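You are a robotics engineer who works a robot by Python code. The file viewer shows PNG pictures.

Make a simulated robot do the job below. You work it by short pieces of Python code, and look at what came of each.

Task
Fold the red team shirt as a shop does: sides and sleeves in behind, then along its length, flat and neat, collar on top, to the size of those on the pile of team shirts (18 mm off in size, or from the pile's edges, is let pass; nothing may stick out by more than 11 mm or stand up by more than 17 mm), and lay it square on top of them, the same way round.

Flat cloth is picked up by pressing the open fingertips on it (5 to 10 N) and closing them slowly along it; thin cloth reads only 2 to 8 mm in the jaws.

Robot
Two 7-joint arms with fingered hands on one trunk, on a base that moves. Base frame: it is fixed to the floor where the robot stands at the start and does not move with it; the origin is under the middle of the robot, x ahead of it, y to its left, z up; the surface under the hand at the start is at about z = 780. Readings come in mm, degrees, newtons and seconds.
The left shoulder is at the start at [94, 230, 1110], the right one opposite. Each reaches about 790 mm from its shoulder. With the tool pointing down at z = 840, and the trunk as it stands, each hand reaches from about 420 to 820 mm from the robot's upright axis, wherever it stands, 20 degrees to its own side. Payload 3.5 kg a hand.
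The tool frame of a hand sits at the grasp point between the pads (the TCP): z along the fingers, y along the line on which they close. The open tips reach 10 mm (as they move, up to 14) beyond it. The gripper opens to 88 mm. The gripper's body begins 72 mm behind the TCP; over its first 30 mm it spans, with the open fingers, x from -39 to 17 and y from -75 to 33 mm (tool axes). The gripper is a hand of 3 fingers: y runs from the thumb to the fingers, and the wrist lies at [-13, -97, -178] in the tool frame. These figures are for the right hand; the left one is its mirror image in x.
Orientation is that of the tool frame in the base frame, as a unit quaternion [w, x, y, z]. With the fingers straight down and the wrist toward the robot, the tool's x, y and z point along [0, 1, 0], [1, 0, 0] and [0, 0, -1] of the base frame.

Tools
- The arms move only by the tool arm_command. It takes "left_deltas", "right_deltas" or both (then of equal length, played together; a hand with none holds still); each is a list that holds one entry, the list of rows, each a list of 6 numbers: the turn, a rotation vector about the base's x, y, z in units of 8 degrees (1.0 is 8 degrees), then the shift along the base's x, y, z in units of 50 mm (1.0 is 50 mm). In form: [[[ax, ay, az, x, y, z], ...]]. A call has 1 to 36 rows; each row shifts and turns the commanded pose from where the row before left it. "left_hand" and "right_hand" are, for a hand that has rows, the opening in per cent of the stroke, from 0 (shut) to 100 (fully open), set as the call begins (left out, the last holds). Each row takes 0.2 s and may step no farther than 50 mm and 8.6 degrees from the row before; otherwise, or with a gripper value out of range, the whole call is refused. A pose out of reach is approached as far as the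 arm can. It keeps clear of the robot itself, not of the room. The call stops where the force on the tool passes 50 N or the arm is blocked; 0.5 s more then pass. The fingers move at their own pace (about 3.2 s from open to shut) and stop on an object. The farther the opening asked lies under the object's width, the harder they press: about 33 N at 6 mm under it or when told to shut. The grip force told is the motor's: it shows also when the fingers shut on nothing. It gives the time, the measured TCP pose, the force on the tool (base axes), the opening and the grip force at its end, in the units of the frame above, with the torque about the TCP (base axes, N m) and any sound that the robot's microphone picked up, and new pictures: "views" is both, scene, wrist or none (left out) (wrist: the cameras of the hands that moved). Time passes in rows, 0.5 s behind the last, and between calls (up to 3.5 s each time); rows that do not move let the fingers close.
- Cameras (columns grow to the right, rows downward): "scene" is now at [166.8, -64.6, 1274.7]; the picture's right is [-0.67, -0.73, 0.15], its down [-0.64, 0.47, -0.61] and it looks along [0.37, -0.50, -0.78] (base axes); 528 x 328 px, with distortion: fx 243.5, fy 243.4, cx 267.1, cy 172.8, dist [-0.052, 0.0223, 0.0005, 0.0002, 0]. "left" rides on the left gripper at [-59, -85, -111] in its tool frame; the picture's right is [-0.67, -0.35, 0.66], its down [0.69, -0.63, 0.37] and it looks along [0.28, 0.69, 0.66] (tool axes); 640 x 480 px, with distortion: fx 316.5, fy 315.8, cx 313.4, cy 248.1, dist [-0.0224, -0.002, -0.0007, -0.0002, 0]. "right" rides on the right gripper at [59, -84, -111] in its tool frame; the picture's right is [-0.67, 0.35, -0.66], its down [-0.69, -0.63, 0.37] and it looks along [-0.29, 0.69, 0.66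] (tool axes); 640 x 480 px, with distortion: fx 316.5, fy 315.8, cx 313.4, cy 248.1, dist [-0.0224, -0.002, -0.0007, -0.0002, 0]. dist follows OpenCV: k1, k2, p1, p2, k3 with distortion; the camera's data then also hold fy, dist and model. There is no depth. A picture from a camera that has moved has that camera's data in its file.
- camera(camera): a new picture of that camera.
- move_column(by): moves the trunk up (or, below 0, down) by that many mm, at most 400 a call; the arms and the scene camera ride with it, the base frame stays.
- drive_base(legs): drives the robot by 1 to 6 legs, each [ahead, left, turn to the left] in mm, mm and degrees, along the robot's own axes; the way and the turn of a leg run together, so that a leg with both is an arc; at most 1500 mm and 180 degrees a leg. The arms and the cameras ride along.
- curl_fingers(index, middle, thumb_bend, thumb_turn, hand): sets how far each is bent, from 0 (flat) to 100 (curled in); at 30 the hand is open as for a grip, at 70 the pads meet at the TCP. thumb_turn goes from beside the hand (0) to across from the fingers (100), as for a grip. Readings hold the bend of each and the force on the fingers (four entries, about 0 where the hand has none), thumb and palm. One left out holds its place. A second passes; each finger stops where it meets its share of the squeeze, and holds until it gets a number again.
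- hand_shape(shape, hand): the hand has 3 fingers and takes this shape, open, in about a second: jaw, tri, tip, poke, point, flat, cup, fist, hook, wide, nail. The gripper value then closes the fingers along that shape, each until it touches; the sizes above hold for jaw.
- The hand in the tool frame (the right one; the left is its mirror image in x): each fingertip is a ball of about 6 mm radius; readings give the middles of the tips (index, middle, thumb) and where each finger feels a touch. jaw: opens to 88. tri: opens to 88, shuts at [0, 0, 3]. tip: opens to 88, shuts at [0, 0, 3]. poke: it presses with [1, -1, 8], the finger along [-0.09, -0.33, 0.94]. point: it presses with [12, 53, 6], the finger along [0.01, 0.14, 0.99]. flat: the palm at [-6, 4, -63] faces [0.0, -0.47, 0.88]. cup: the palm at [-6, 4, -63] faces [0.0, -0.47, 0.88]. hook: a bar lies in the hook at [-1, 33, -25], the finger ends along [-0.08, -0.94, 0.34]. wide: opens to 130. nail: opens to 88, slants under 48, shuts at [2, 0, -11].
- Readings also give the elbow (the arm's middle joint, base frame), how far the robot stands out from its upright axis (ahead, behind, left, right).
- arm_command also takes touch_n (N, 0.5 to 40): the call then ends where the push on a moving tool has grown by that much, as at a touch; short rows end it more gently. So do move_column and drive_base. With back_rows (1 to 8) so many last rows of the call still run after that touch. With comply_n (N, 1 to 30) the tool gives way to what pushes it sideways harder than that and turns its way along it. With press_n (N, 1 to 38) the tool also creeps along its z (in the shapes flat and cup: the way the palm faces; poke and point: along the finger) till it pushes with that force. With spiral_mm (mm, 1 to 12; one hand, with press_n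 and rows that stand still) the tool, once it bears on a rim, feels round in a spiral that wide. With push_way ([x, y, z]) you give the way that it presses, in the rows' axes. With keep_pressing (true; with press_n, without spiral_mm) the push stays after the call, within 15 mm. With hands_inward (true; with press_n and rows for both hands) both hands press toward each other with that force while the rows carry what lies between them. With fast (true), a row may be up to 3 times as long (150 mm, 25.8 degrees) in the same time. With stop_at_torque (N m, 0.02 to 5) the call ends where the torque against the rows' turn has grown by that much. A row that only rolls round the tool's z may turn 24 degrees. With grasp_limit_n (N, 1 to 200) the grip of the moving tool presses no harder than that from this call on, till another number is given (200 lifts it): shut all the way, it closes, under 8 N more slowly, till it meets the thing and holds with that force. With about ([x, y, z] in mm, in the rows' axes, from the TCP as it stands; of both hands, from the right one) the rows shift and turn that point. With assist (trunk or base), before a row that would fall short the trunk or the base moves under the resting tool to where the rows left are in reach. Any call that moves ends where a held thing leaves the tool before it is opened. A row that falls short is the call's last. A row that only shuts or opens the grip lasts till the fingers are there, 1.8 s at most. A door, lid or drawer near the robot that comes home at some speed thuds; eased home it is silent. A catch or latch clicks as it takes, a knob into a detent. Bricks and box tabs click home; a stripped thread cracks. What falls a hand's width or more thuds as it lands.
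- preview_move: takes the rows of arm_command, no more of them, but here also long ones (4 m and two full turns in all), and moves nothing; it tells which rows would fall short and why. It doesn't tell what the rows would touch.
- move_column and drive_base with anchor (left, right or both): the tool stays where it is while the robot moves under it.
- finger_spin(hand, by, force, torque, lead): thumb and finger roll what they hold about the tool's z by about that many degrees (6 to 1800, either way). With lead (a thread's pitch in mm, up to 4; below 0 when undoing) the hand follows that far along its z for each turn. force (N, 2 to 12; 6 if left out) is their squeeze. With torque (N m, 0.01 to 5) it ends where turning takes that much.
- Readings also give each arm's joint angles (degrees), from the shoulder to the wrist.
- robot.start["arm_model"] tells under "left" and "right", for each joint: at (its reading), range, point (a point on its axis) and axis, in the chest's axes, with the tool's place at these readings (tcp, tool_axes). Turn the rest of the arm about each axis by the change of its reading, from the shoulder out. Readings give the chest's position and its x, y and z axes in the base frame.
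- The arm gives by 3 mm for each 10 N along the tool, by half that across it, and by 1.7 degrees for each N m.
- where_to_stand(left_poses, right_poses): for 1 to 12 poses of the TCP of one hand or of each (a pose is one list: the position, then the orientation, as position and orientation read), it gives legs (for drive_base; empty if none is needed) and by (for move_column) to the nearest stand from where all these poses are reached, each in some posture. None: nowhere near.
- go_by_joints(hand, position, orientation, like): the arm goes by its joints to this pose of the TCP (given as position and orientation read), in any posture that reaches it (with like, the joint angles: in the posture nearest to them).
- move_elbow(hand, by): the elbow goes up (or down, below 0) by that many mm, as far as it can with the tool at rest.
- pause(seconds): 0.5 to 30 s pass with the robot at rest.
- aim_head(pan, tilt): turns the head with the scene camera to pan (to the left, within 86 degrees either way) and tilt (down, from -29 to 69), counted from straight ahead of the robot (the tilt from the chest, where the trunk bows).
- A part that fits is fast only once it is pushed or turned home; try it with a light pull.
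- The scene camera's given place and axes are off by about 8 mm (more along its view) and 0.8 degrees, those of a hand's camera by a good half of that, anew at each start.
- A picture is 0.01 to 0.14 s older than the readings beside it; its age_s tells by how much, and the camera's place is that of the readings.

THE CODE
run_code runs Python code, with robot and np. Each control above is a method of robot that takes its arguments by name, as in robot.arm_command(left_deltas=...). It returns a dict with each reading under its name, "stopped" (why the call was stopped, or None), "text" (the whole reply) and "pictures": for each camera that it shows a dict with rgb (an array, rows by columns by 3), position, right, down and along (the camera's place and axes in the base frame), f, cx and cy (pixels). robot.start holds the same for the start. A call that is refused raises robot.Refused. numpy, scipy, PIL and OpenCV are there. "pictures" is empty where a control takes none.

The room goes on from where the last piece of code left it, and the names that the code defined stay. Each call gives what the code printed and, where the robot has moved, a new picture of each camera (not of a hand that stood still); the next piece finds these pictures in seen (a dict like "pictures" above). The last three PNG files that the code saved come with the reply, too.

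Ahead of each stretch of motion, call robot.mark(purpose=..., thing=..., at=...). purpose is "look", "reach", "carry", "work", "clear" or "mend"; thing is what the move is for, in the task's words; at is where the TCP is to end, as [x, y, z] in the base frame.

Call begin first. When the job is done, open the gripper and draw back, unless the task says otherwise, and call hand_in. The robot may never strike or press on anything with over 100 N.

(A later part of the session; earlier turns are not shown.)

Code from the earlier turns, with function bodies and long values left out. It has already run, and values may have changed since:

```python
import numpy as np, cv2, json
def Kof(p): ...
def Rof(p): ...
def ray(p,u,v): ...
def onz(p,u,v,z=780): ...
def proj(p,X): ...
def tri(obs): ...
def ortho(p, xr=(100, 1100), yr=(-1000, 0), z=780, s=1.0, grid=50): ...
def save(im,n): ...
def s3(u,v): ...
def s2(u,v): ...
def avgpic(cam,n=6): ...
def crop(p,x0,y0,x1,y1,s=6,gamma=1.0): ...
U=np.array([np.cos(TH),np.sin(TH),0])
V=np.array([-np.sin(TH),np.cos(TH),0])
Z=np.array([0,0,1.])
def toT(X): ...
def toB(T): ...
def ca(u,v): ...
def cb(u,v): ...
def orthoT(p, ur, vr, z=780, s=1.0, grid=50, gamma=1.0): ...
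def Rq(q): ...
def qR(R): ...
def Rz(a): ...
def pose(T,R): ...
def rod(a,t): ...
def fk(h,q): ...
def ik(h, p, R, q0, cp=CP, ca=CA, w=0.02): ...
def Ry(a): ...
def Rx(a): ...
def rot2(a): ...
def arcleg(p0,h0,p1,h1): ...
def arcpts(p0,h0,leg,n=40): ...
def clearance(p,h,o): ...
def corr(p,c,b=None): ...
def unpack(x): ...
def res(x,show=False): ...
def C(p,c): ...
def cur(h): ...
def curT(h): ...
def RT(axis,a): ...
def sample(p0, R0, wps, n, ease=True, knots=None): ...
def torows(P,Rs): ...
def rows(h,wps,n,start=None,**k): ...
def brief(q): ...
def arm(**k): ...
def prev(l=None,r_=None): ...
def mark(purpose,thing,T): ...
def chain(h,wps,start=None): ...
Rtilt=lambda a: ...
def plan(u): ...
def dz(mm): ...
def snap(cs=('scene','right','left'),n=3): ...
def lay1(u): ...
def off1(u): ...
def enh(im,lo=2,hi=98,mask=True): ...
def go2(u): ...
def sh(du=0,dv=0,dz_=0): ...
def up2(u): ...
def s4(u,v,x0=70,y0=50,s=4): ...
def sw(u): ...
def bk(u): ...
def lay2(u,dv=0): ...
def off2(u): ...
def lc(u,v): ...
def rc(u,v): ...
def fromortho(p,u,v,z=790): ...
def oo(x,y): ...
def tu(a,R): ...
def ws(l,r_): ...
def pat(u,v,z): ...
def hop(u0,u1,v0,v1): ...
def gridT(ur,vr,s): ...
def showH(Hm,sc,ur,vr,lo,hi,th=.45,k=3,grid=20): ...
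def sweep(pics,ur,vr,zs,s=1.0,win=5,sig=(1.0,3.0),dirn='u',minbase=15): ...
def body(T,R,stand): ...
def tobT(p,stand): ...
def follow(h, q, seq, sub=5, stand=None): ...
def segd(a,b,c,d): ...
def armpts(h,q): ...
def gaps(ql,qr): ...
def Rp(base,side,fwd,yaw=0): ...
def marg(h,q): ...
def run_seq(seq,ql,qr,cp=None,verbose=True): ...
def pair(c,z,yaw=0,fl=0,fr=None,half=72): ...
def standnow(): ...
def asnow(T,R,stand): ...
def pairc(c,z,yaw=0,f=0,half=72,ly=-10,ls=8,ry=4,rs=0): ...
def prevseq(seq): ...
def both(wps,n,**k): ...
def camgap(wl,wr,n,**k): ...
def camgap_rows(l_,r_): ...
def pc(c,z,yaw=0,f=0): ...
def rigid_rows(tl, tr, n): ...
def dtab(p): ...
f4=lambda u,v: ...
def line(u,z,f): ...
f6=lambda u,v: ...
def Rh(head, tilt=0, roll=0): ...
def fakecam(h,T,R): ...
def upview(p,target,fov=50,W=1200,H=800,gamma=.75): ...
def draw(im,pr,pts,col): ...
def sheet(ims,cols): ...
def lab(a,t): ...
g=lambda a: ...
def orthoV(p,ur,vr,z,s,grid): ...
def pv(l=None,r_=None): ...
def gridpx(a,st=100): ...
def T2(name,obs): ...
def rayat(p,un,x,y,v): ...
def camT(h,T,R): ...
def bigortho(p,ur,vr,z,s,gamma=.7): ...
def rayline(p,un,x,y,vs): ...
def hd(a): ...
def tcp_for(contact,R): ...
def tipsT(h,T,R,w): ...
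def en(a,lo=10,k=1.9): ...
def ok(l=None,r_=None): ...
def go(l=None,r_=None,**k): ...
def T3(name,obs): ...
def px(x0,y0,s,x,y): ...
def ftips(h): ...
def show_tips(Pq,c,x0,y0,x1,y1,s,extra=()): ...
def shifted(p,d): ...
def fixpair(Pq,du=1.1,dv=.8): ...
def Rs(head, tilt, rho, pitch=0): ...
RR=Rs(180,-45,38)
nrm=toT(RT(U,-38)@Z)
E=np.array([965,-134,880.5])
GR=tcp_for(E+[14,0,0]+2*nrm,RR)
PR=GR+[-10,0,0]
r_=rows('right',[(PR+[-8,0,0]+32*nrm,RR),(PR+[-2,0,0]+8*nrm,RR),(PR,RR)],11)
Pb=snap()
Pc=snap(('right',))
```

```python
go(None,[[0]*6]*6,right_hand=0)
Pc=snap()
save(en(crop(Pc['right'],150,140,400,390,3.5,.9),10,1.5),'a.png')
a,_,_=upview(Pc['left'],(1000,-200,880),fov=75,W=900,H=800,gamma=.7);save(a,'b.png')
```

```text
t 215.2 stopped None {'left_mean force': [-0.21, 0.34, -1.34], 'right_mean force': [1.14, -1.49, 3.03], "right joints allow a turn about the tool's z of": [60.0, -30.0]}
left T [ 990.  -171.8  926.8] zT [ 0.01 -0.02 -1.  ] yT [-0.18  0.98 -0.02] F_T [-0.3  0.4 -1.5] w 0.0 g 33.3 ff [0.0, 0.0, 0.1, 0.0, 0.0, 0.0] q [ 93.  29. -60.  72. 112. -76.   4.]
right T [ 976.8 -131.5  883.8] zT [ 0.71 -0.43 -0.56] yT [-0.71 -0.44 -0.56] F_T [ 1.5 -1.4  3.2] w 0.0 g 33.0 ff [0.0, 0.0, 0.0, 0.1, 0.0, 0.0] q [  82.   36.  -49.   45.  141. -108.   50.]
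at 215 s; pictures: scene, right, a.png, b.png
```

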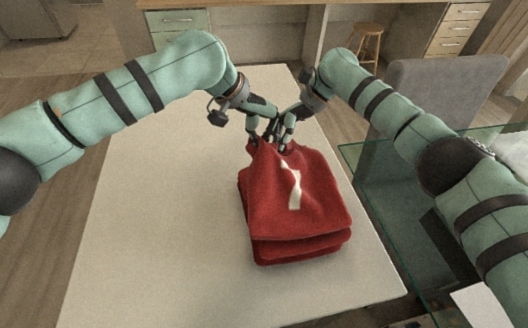

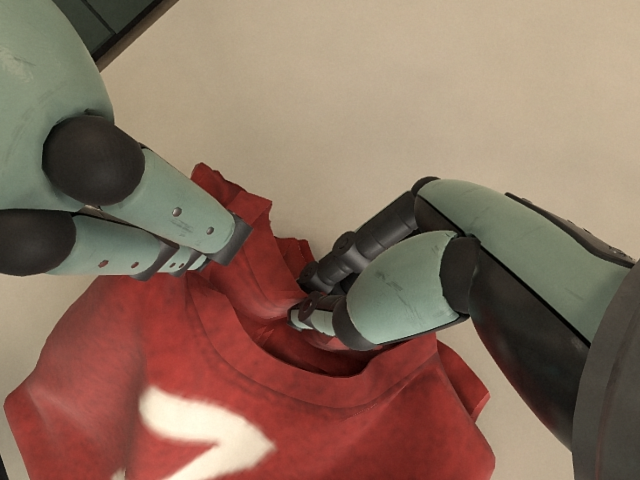

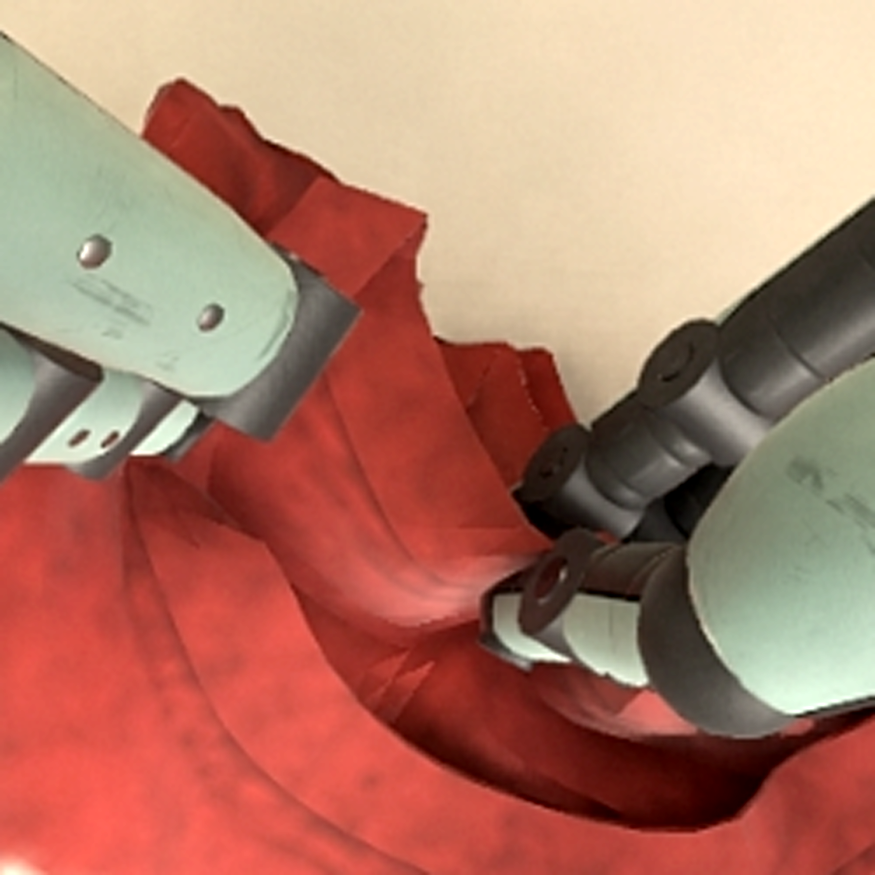

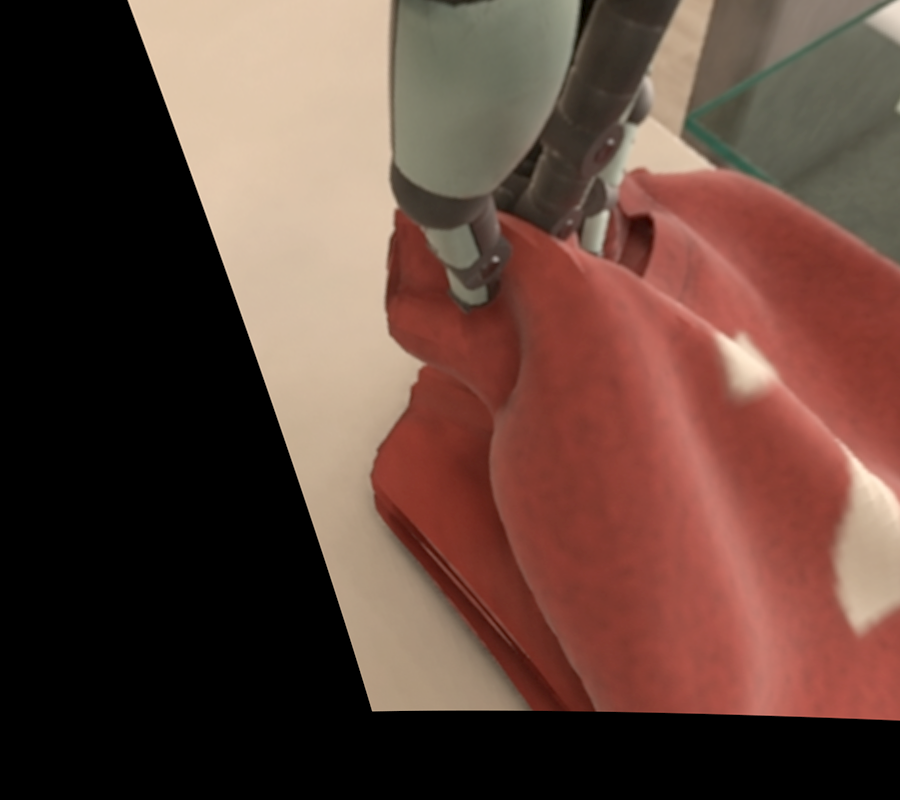

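```python
RL=cur('left')[1];RR=Rs(180,-42,30)
a1=np.array([986,-186,875.]);b1=np.array([975,-130,874.])
mark('mend','red team shirt',a1)
go(rows('left',[(a1,RL)],6),rows('right',[(b1,RR)],6))
mark('clear','red team shirt',a1+[0,-40,45])
l=[[0]*6]*4+rows('left',[(a1+[0,-6,22],RL),(a1+[0,-50,48],Rh(108,4,0))],6)
go(l,left_hand=42)
Pd=snap()
a,_,_=upview(Pd['left'],(1000,-200,870),fov=70,W=900,H=800,gamma=.7)
save(np.hstack([a,en(crop(Pd['right'],100,100,420,420,2.5,.9),10,1.5)]),'a.png')
save(orthoT(Pd['scene'],(900,1240),(-290,20),z=852,s=3,grid=20,gamma=.8),'c.png')
```

```text
t 216.7 stopped None {"left joints allow a turn about the tool's z of": [40.0, -140.0], "right joints allow a turn about the tool's z of": [60.0, -40.0]}
left T [ 986.1 -185.3  876.2] zT [ 0.01 -0.02 -1.  ] yT [-0.17  0.98 -0.02] F_T [-0.2  3.8  3.2] w 0.0 g 33.1 ff [0.1, 0.1, 0.0, 0.1, 0.1, 0.1] q [ 87.  29. -60.  72. 108. -72.  -0.]
right T [ 976.  -130.5  873.6] zT [ 0.67 -0.37 -0.64] yT [-0.74 -0.33 -0.58] F_T [ 2.4 -5.1  1.7] w 0.0 g 33.3 ff [0.0, 0.0, 0.0, 0.1, 0.0, 0.0] q [  82.   37.  -52.   52.  133. -104.   55.]
t 220.5 stopped None {"left joints allow a turn about the tool's z of": [70.0, -140.0]}
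left T [ 986.  -237.3  921.4] zT [-0.02  0.06 -1.  ] yT [-0.31  0.95  0.07] F_T [-1.2  1.   1.5] w 38.6 g 0.1 ff [0.1, 0.0, 0.0, 0.0, 0.0, 0.0] q [ 85.  42. -57.  87. 105. -69.  10.]
right T [ 975.6 -129.7  874.2] zT [ 0.67 -0.37 -0.64] yT [-0.74 -0.34 -0.58] F_T [ 1.5 -1.4  1.9] w 0.0 g 32.8 ff [0.0, 0.0, 0.0, 0.0, 0.0, 0.0] q [  82.   37.  -52.   52.  133. -104.   54.]
at 220 s; pictures: scene, right, left, a.png, c.png
```

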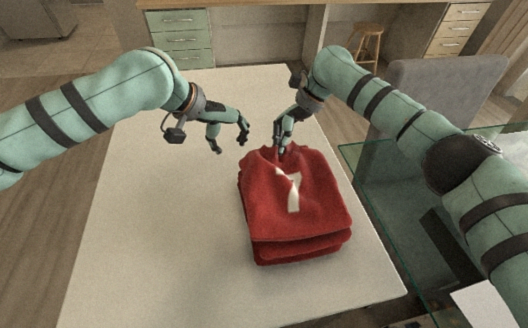

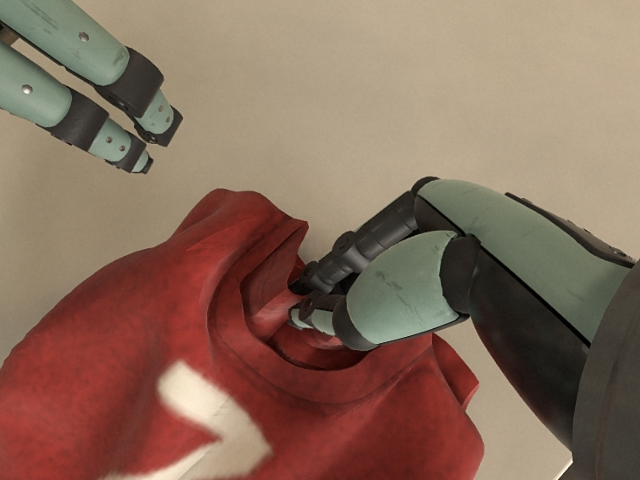

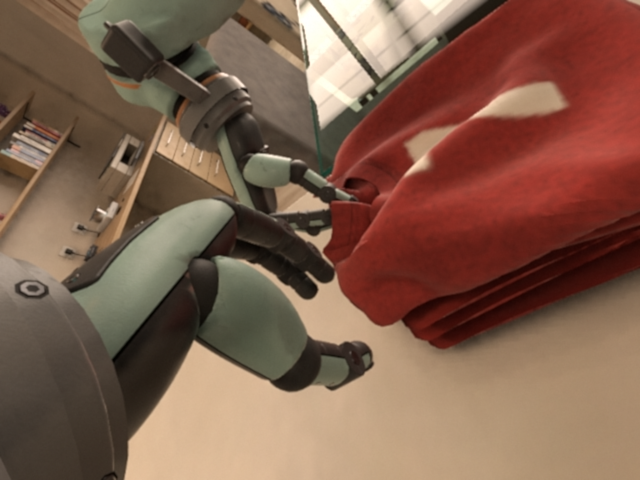

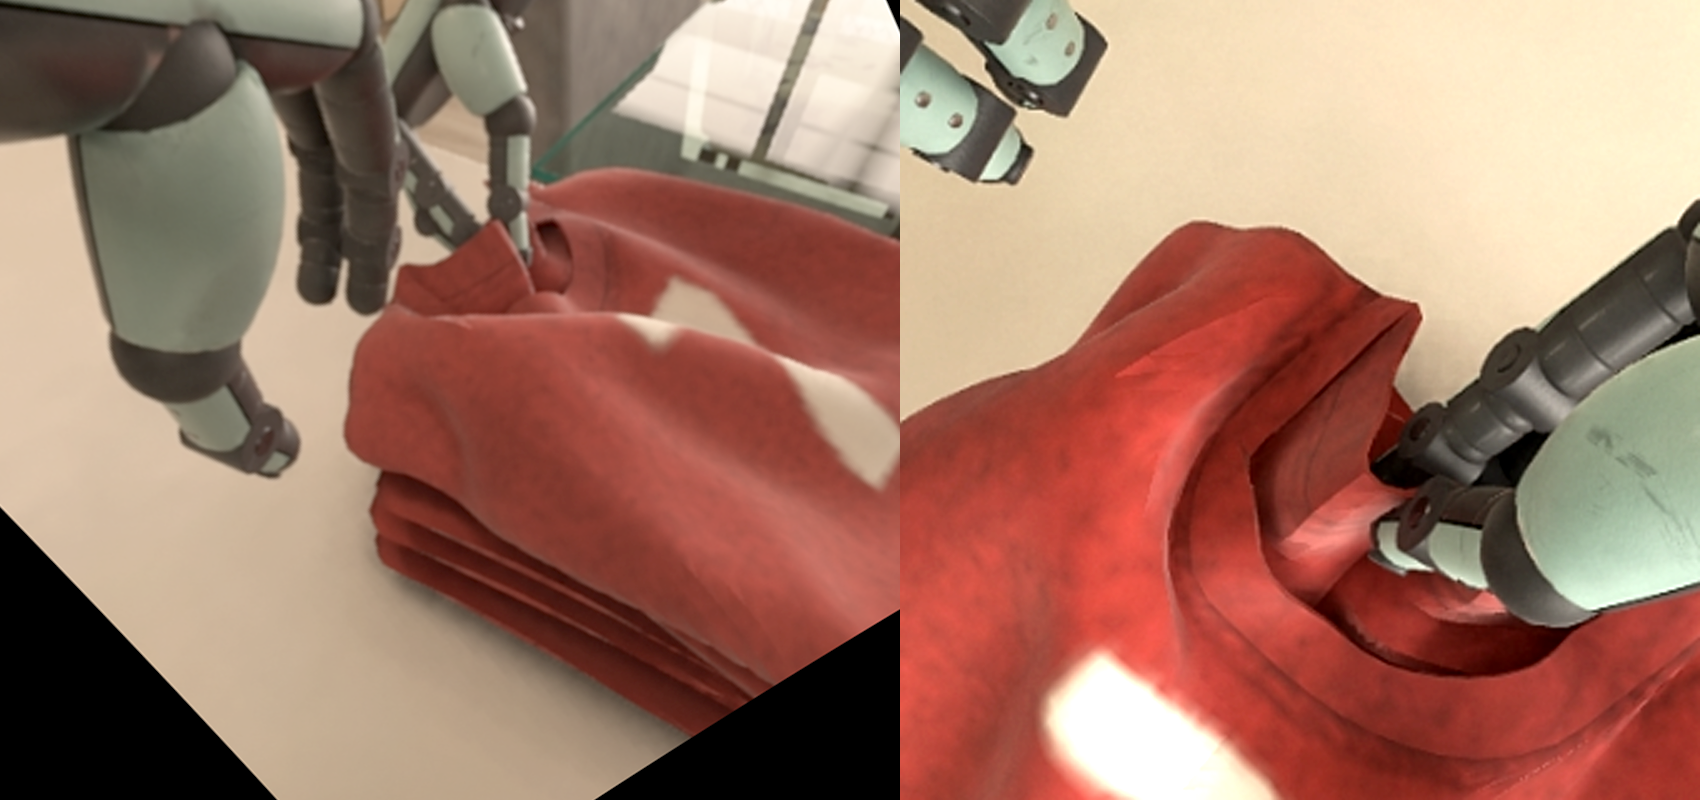

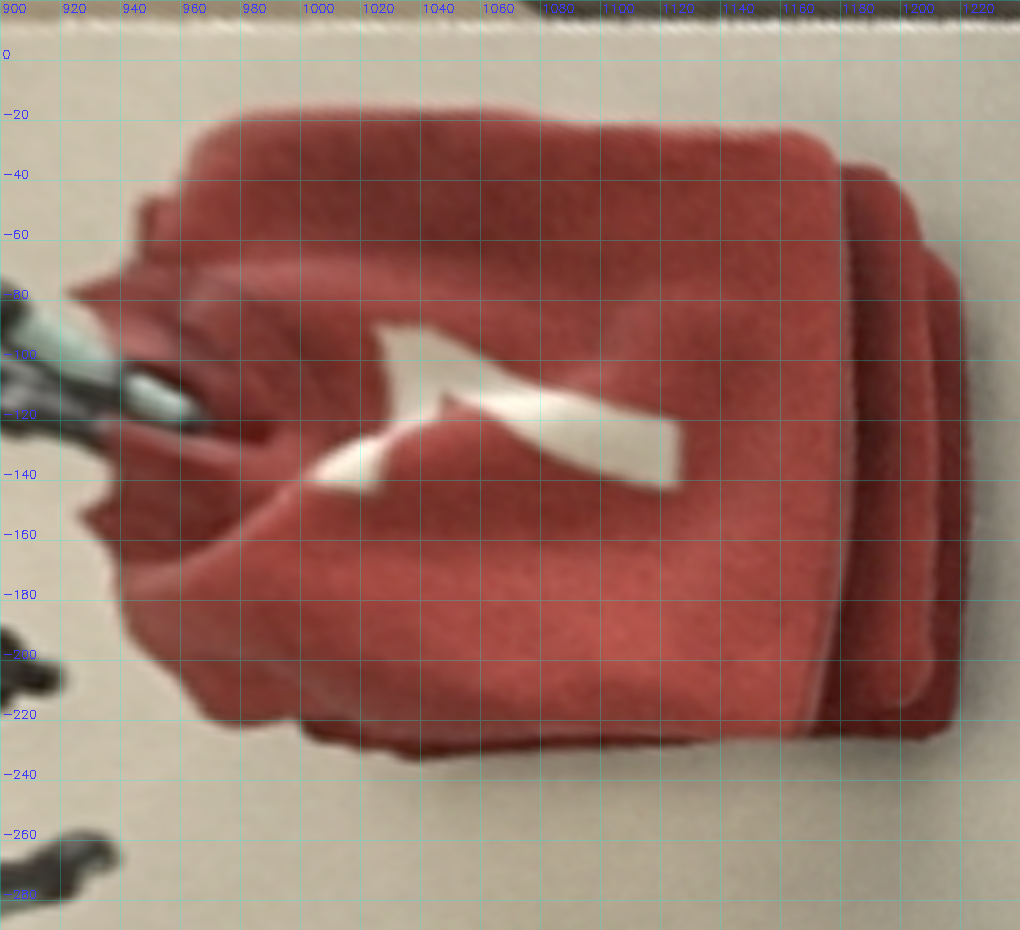

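```python
RR=Rs(180,-30,20)
mark('mend','red team shirt',(1020,-128,975))
r_=rows('right',[((985,-129,915),Rs(180,-38,26)),((1020,-128,975),RR)],9)
l=rows('left',[((975,-300,935),Rh(112,8,0))],6)+[[0]*6]*3
go(l,r_)
P27=snap()
a,_,_=upview(P27['left'],(1030,-170,900),fov=70,W=900,H=800,gamma=.7)
save(np.hstack([a,en(crop(P27['right'],100,100,420,420,2.5,.9),10,1.5)]),'a.png')
save(en(crop(P27['scene'],205,100,365,275,5,.8),10,1.4),'b.png')
```

```text
t 223.4 stopped None {"left joints allow a turn about the tool's z of": [90.0, -150.0], "right joints allow a turn about the tool's z of": [70.0, -80.0]}
left T [ 974.6 -299.3  934.7] zT [-0.05  0.13 -0.99] yT [-0.37  0.92  0.14] F_T [ 0.5  0.4 -0.3] w 38.6 g 0.1 ff [0.0, 0.0, 0.0, 0.1, 0.1, 0.0] q [ 79.  52. -52.  93. 107. -66.   8.]
right T [1019.2 -128.8  973.8] zT [ 0.5  -0.3  -0.81] yT [-0.87 -0.17 -0.47] F_T [ 2.5 -0.8  1.6] w 0.0 g 32.9 ff [0.1, 0.0, 0.0, 0.1, 0.0, 0.0] q [  89.   54.  -54.   86.  128. -102.   79.]
at 224 s; pictures: scene, right, left, a.png, b.png
```

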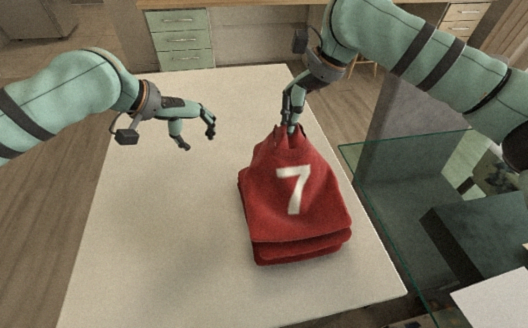

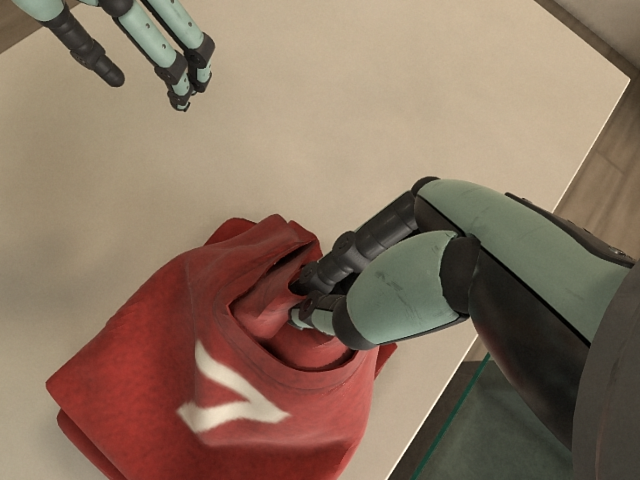

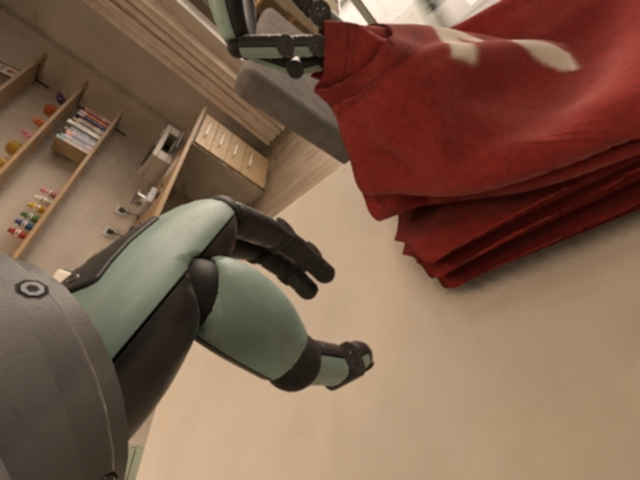

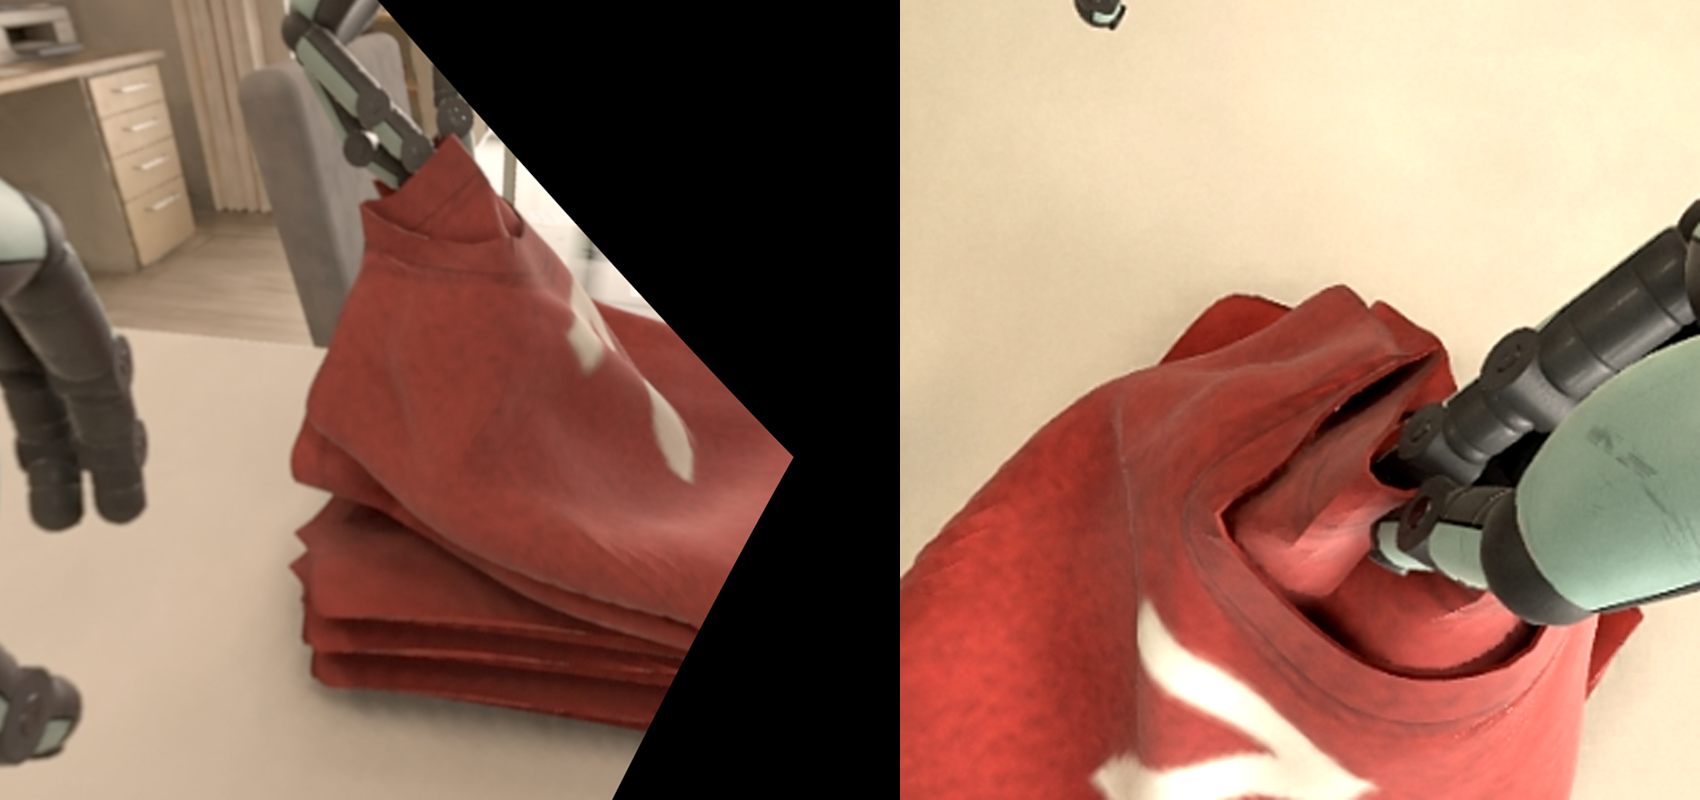

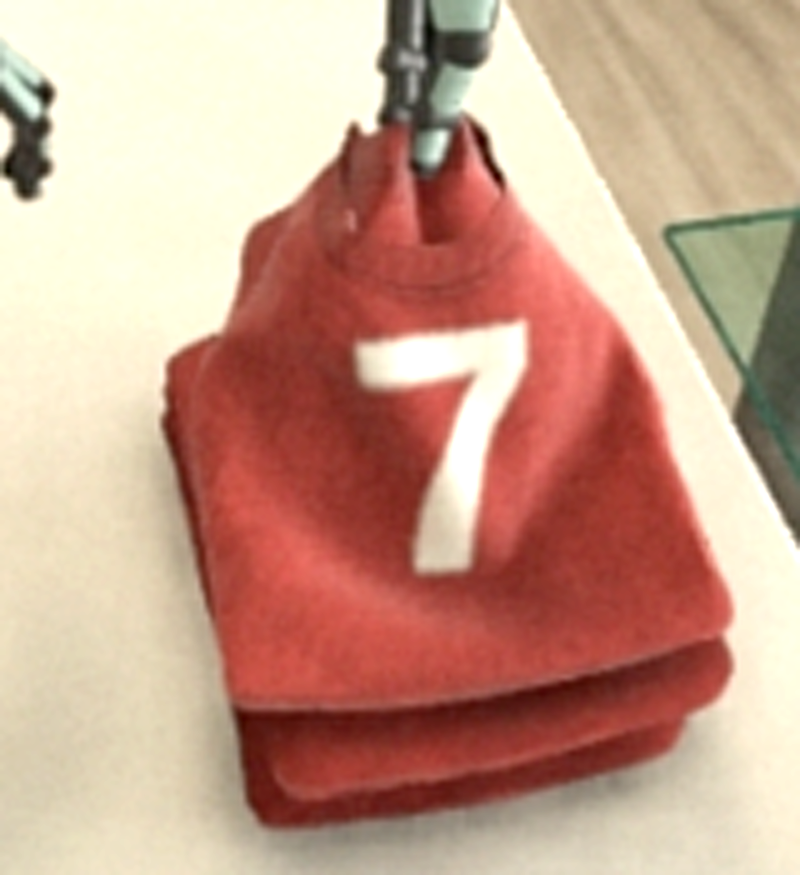

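```python
RR=Rs(180,-22,14)
mark('mend','red team shirt',(1085,-127,1032))
go(None,rows('right',[((1050,-128,1007),Rs(180,-26,17)),((1085,-127,1032),RR)],7))
P28=snap()
a,_,_=upview(P28['left'],(1030,-170,900),fov=70,W=900,H=800,gamma=.7)
save(np.hstack([a,en(crop(P28['right'],100,100,420,420,2.5,.9),10,1.5)]),'a.png')
save(en(crop(P28['scene'],205,90,365,275,5,.8),10,1.4),'b.png')
```

```text
t 225.4 stopped None {"right joints allow a turn about the tool's z of": [70.0, -90.0]}
left T [ 975.1 -299.4  935. ] zT [-0.05  0.13 -0.99] yT [-0.37  0.92  0.14] F_T [-0.3  1.2 -1.1] w 38.6 g 0.2 ff [0.0, 0.1, 0.1, 0.0, 0.0, 0.1] q [ 79.  52. -52.  93. 107. -66.   8.]
right T [1085.6 -126.8 1032.3] zT [ 0.37 -0.23 -0.9 ] yT [-0.93 -0.09 -0.36] F_T [ 1.5 -0.3  1.7] w 0.0 g 33.1 ff [0.1, 0.0, 0.0, 0.1, 0.0, 0.1] q [  96.   66.  -55.  108.  128. -103.   96.]
at 226 s; pictures: scene, right, a.png, b.png
```

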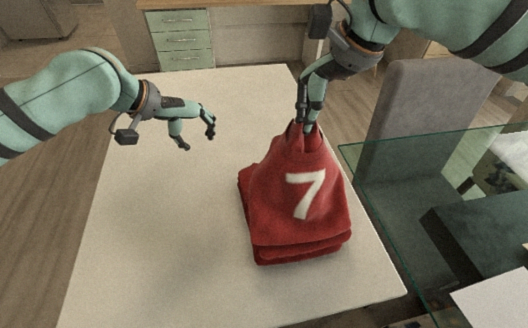

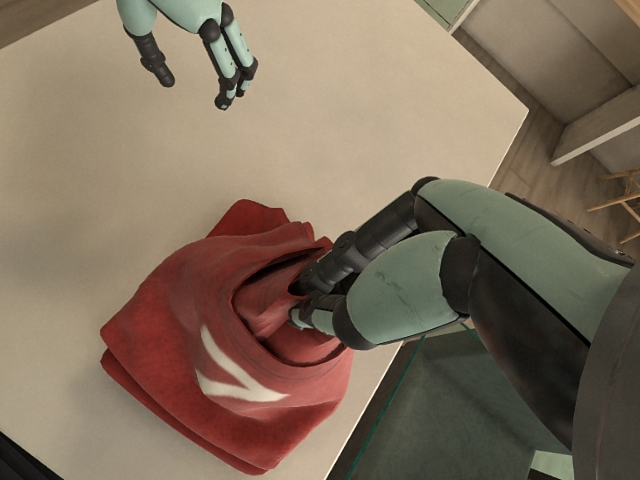

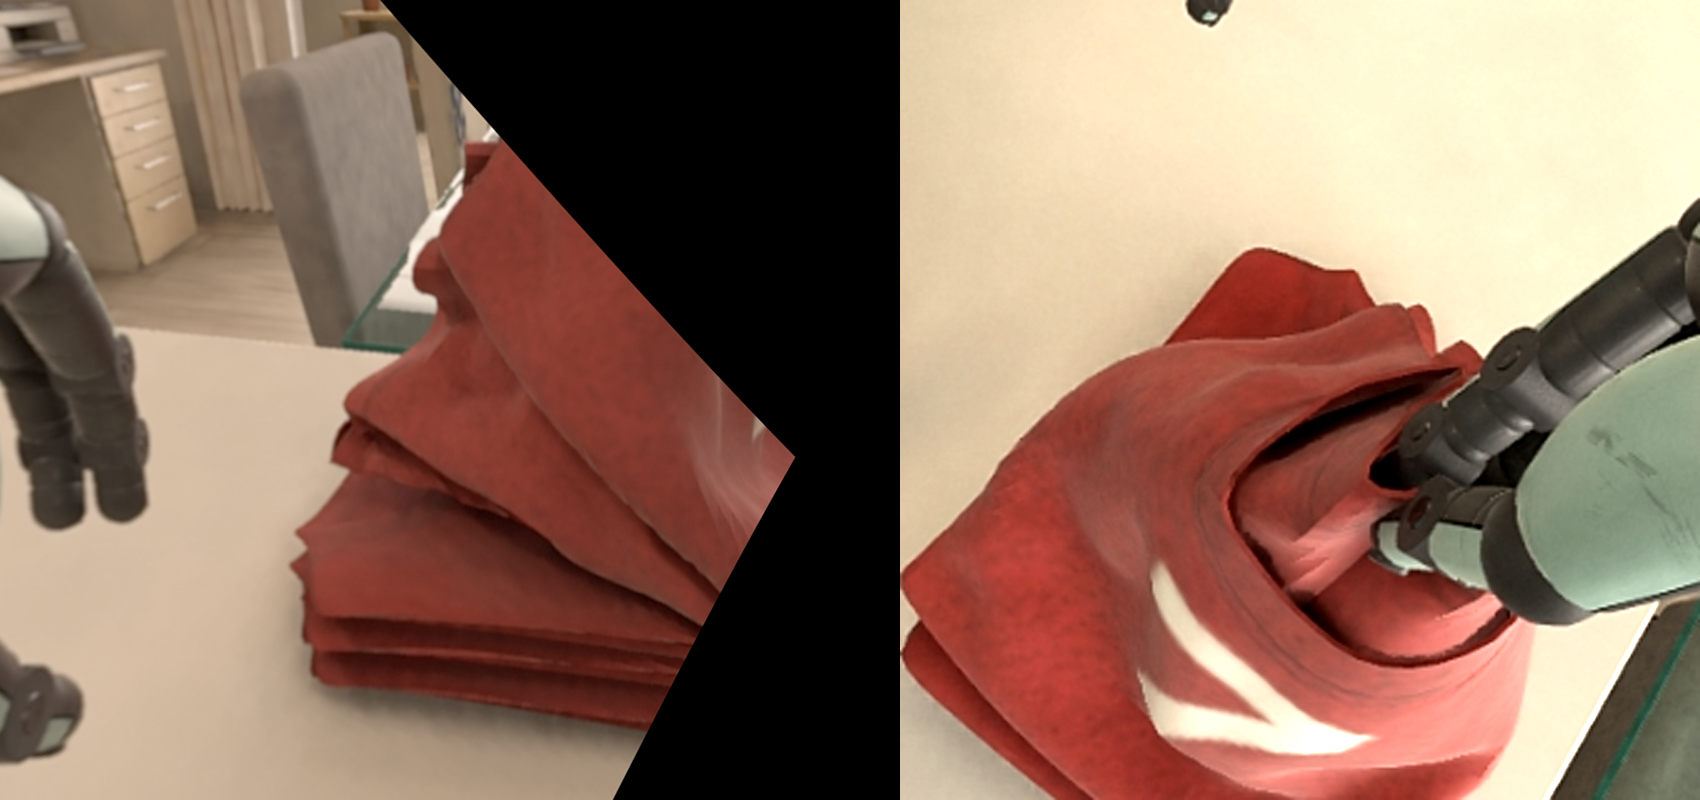

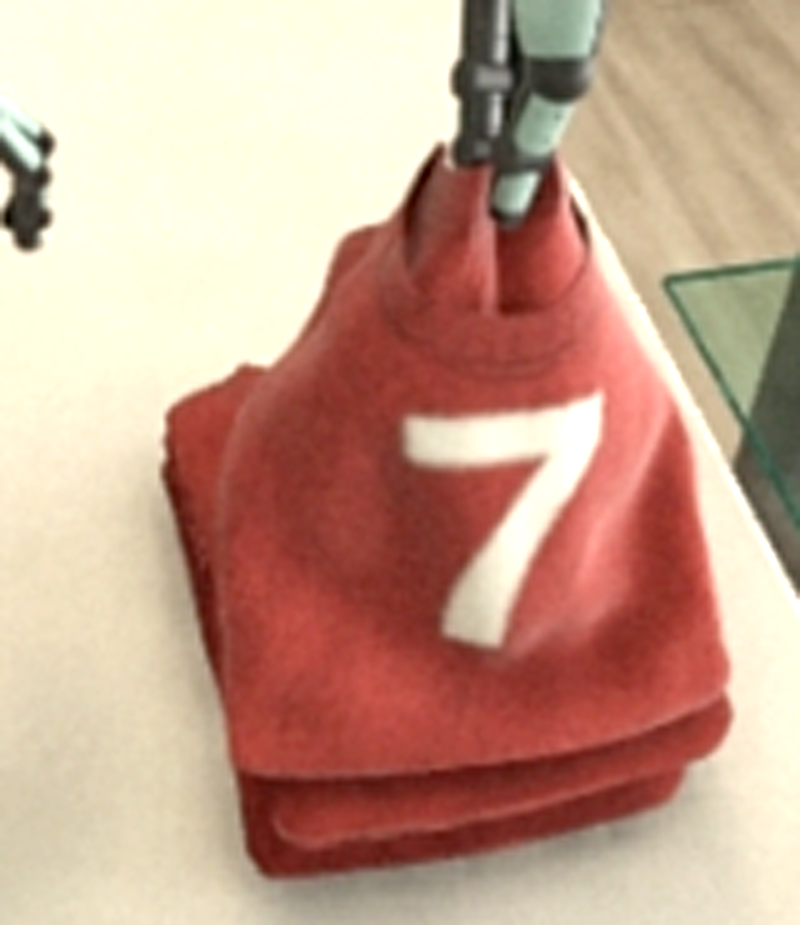

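```python
P28=snap(n=10)
a,pa,ua=upview(P28['left'],(1035,-160,935),fov=42,W=1100,H=1000,gamma=.75)
save(en(a,30,1.5),'a.png')
save(en(crop(P28['right'],230,190,360,320,8,.8),20,1.6),'b.png')
print(toT(P28['left']['position']).round(),toT(P28['right']['position']).round())
```

```text
[1071. -375. 1042.] [1126. -150. 1176.]
at 226 s; pictures: a.png, b.png
```

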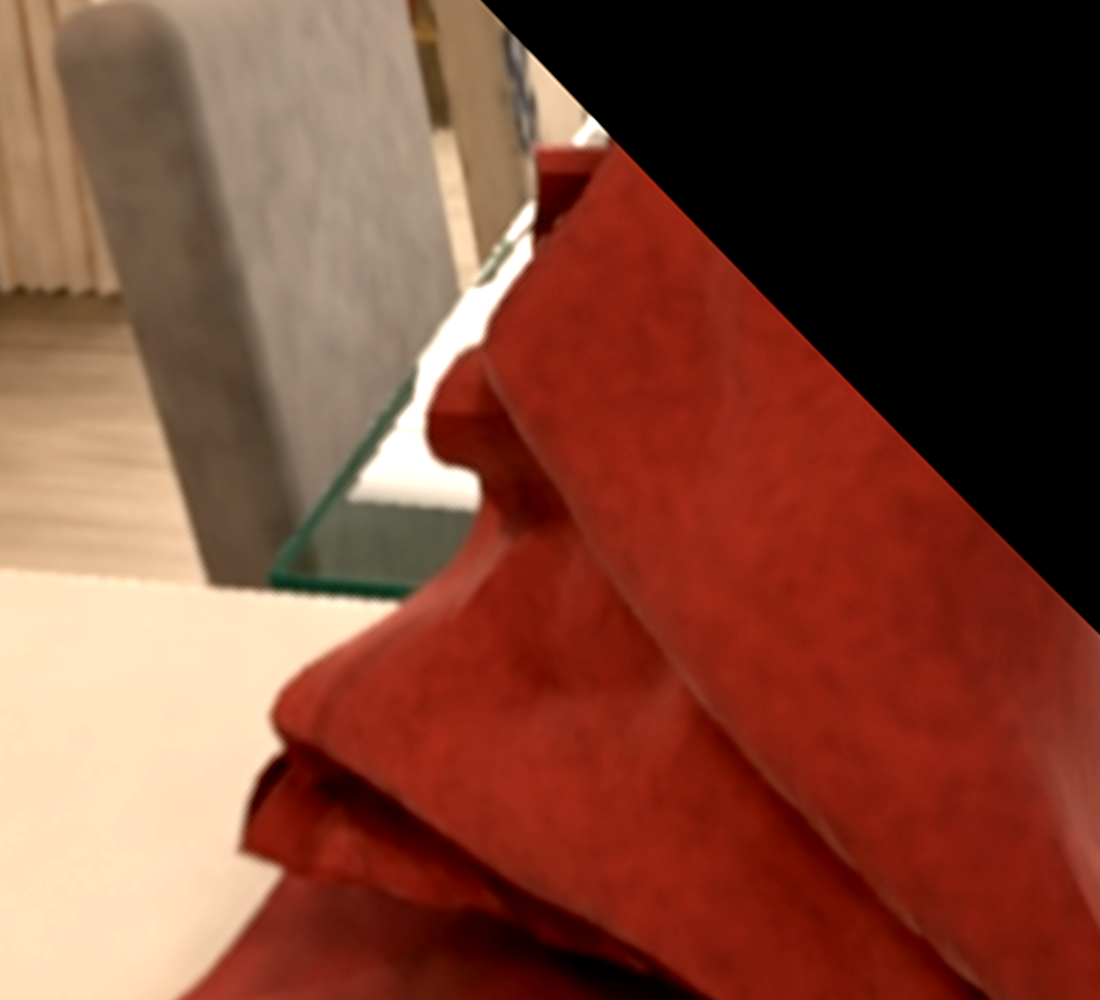

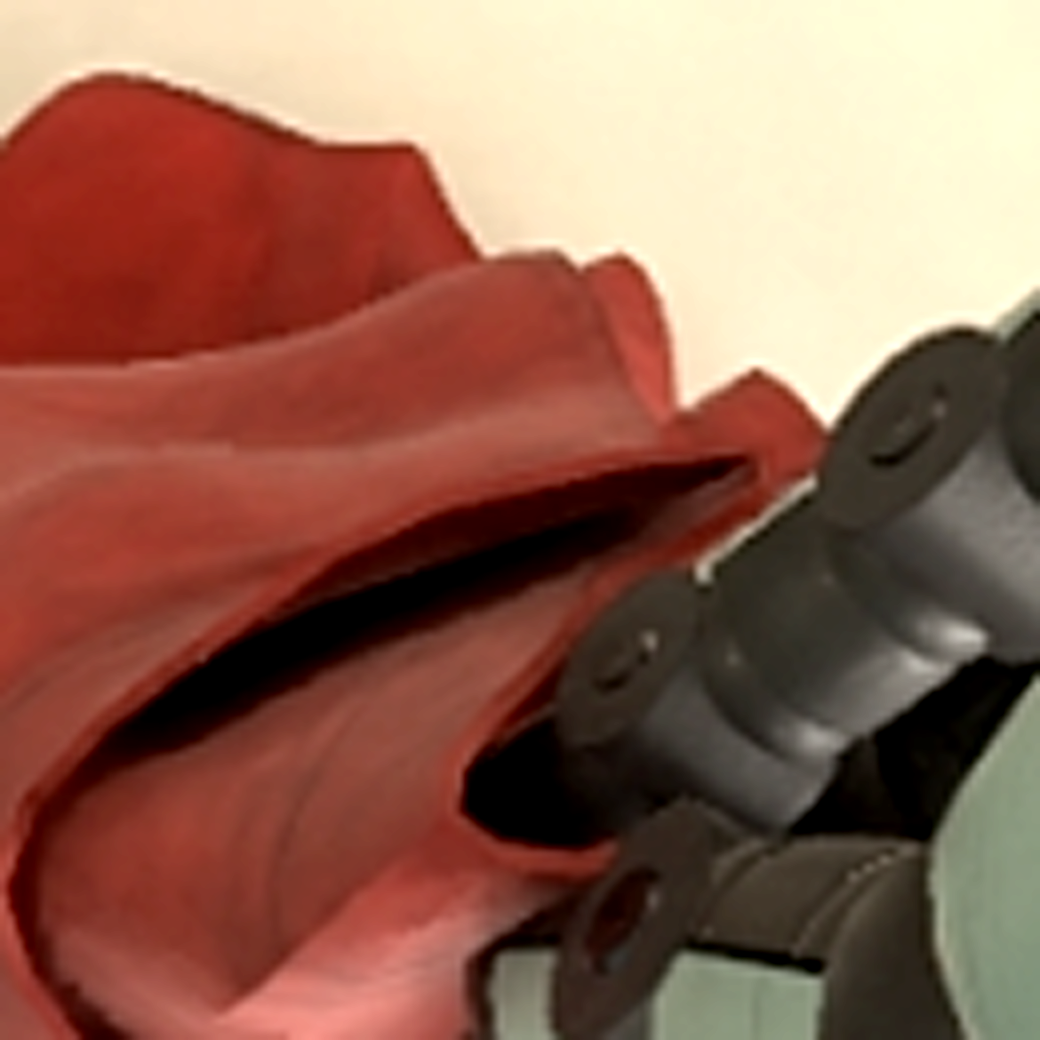

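```python
L8,R8,S8=P28['left'],P28['right'],P28['scene'];oR=(230,190,8)
def epi(p,uv,q,x0,y0,s,im,zs,name):
    for z in zs:
        X=np.array(onz(p,uv[0],uv[1],z));a=proj(q,X[None])[0];c=(int((a[0]-x0+.5)*s),int((a[1]-y0+.5)*s))
        cv2.circle(im,c,2,(0,0,255) if z%50==0 else (0,255,255),-1)
    cv2.putText(im,name,c,0,.6,(0,0,0),2)
imR=en(crop(R8,200,170,380,350,5,.8),20,1.6);imS=en(crop(S8,225,115,315,205,10,.8),10,1.4)
PT={'sh':(484,348),'knob':(427,420),'waist':(480,505),'mid':(375,620),'fold':(272,715),'low':(243,850),'farsh':(537,148)}
for k,xy in PT.items():
    uv=ua(*xy);zs=range(840,1001,10) if k!='farsh' else range(960,1021,10)
    epi(L8,uv,R8,200,170,5,imR,zs,k);epi(L8,uv,S8,225,115,10,imS,zs,k)
    print(k,[rayat(L8,ua,*xy,v).tolist() for v in(-200,-170,-140,-110)])
save(np.hstack([imR,imS]),'a.png')
```

```text
sh [[1032.9, -200.0, 976.4], [1026.3, -170.0, 965.3], [1019.7, -140.0, 954.1], [1013.2, -110.0, 942.9]]
knob [[1024.7, -200.0, 965.6], [1016.8, -170.0, 952.5], [1008.8, -140.0, 939.5], [1000.8, -110.0, 926.5]]
waist [[1031.8, -200.0, 953.2], [1025.1, -170.0, 938.1], [1018.3, -140.0, 922.9], [1011.6, -110.0, 907.8]]
mid [[1015.6, -200.0, 933.0], [1006.1, -170.0, 914.4], [996.5, -140.0, 895.8], [987.0, -110.0, 877.2]]
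fold [[998.1, -200.0, 914.2], [985.5, -170.0, 892.4], [973.0, -140.0, 870.5], [960.5, -110.0, 848.7]]
low [[990.7, -200.0, 886.8], [976.9, -170.0, 860.2], [963.1, -140.0, 833.7], [949.3, -110.0, 807.2]]
farsh [[1040.1, -200.0, 1003.0], [1034.8, -170.0, 996.3], [1029.4, -140.0, 989.7], [1024.1, -110.0, 983.1]]
at 226 s; pictures: a.png
```

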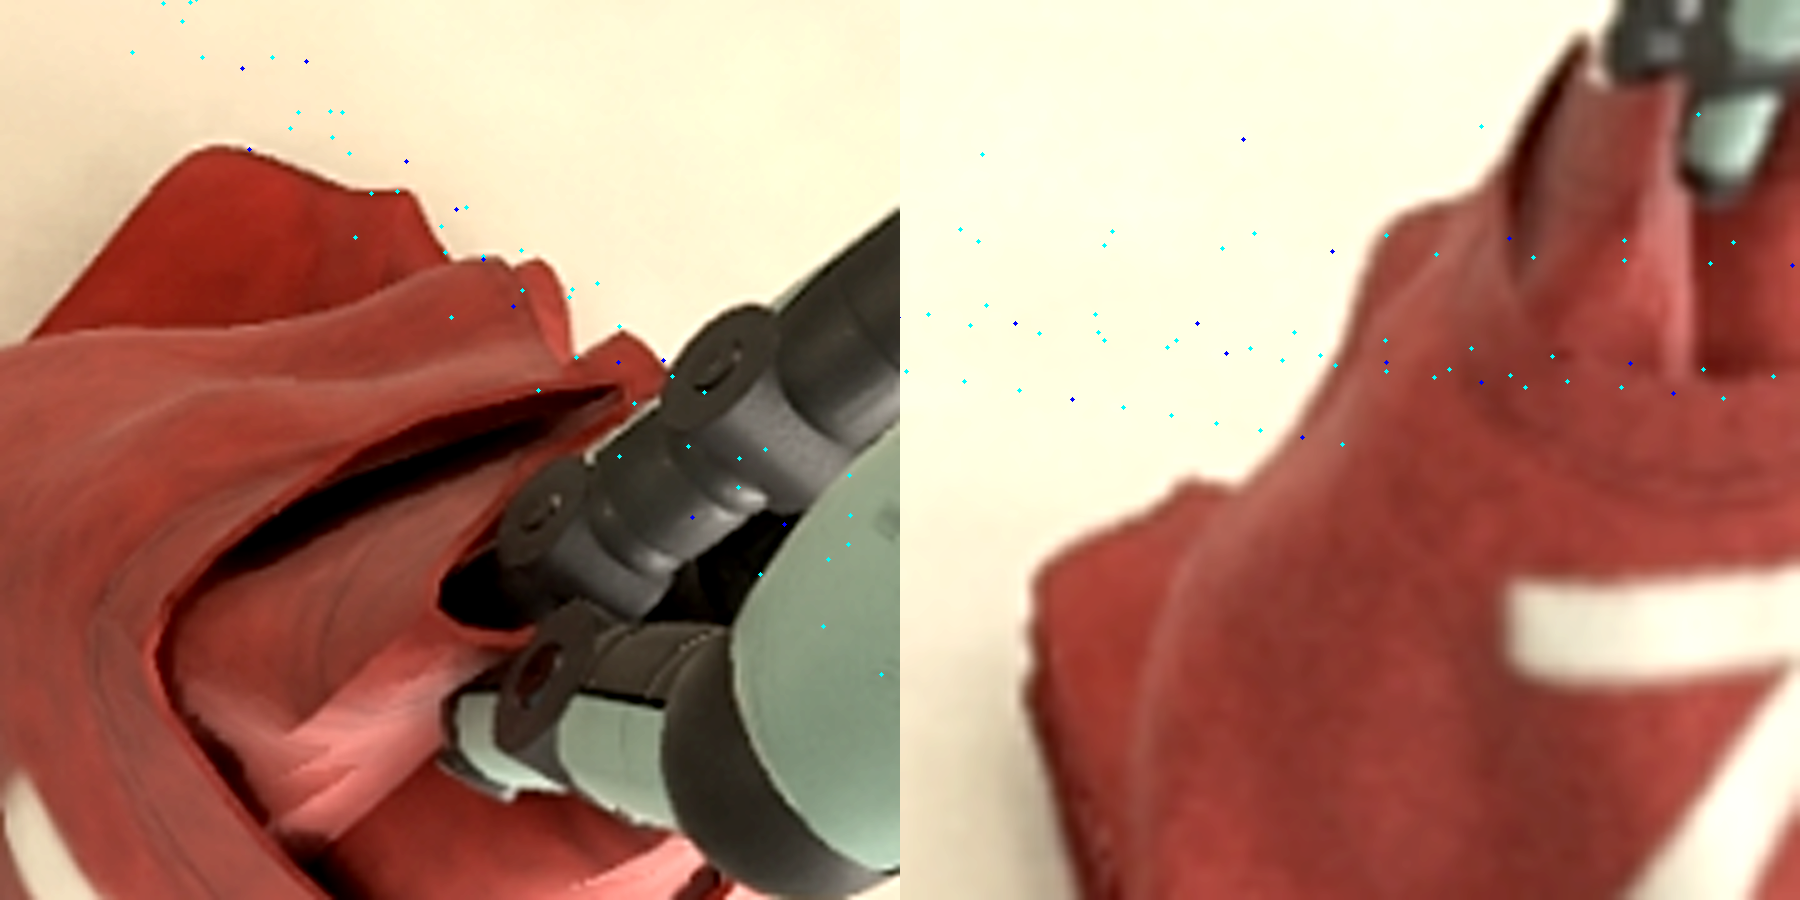

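```python
for a_,xy in PT.items():
    if a_ in('waist','mid'): continue
    for b_,xy2 in{'A':(550,252),'B':(622,256),'C':(755,372)}.items():
        X,e=tri([(L8,*ua(*xy)),(R8,*px(*oR,*xy2))])
        if e[0]<6: print(a_,b_,toT(X).round(),e)
for nm,xy in{'S1':(1385-900,225),'S2':(1420-900,207)}.items():
    for a_ in('sh','knob','fold'):
        X,e=tri([(L8,*ua(*PT[a_])),(S8,*px(225,115,10,*xy))])
        if e[0]<8: print(a_,nm,toT(X).round(),e)
```

```text
sh A [1023. -154.  960.] [0.4, 0.4]
sh B [1020. -149.  959.] [2.4, 2.4]
sh C [1016. -132.  952.] [2.0, 2.0]
knob A [1014. -155.  945.] [1.3, 1.3]
knob B [1010. -149.  944.] [0.8, 0.8]
knob C [1006. -130.  935.] [0.3, 0.3]
fold A [ 982. -156.  882.] [2.3, 2.3]
fold B [ 976. -149.  877.] [0.3, 0.3]
fold C [ 967. -124.  859.] [0.4, 0.4]
low A [ 970. -157.  849.] [0.9, 0.9]
low B [ 963. -149.  843.] [4.0, 4.0]
low C [ 951. -121.  818.] [3.6, 3.6]
farsh A [1034. -154.  992.] [2.8, 2.8]
farsh B [1032. -149.  991.] [1.1, 1.1]
farsh C [1030. -135.  988.] [1.6, 1.6]
sh S1 [1023. -156.  961.] [1.0, 1.0]
knob S1 [1010. -152.  947.] [2.7, 2.7]
sh S2 [1020. -148.  959.] [2.8, 2.8]
knob S2 [1007. -144.  945.] [4.7, 4.7]
at 226 s; pictures: none, as the robot has not moved
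```

```python
RL=Rh(85,25,0)
mark('mend','red team shirt',(965,-225,888))
go(rows('left',[((965,-225,888),RL)],7),left_hand=40)
P29=snap(('left',),n=8)
b,pb,ub=upview(P29['left'],(1015,-150,900),fov=50,W=1000,H=1000,gamma=.75)
save(en(b,30,1.5),'a.png');print(toT(P29['left']['position']).round())
a,pa,ua=upview(L8,(1015,-150,900),fov=40,W=1000,H=1000,gamma=.75);save(en(a,30,1.5),'b.png')
```

```text
t 227.8 stopped None {"left joints allow a turn about the tool's z of": [40.0, -190.0]}
left T [ 965.1 -224.4  887.9] zT [ 0.03  0.42 -0.91] yT [0.08 0.9  0.43] F_T [0.9 0.1 1. ] w 35.8 g 0.1 ff [0.1, 0.0, 0.0, 0.1, 0.0, 0.0] q [ 73.  30. -40.  64. 131. -75. -42.]
right T [1085.4 -126.5 1032.7] zT [ 0.37 -0.23 -0.9 ] yT [-0.93 -0.09 -0.36] F_T [ 1.1 -0.7  1.6] w 0.0 g 33.4 ff [0.1, 0.0, 0.1, 0.1, 0.0, 0.0] q [  96.   66.  -55.  108.  129. -103.   96.]
[1014. -362.  958.]
at 228 s; pictures: scene, left, a.png, b.png
```

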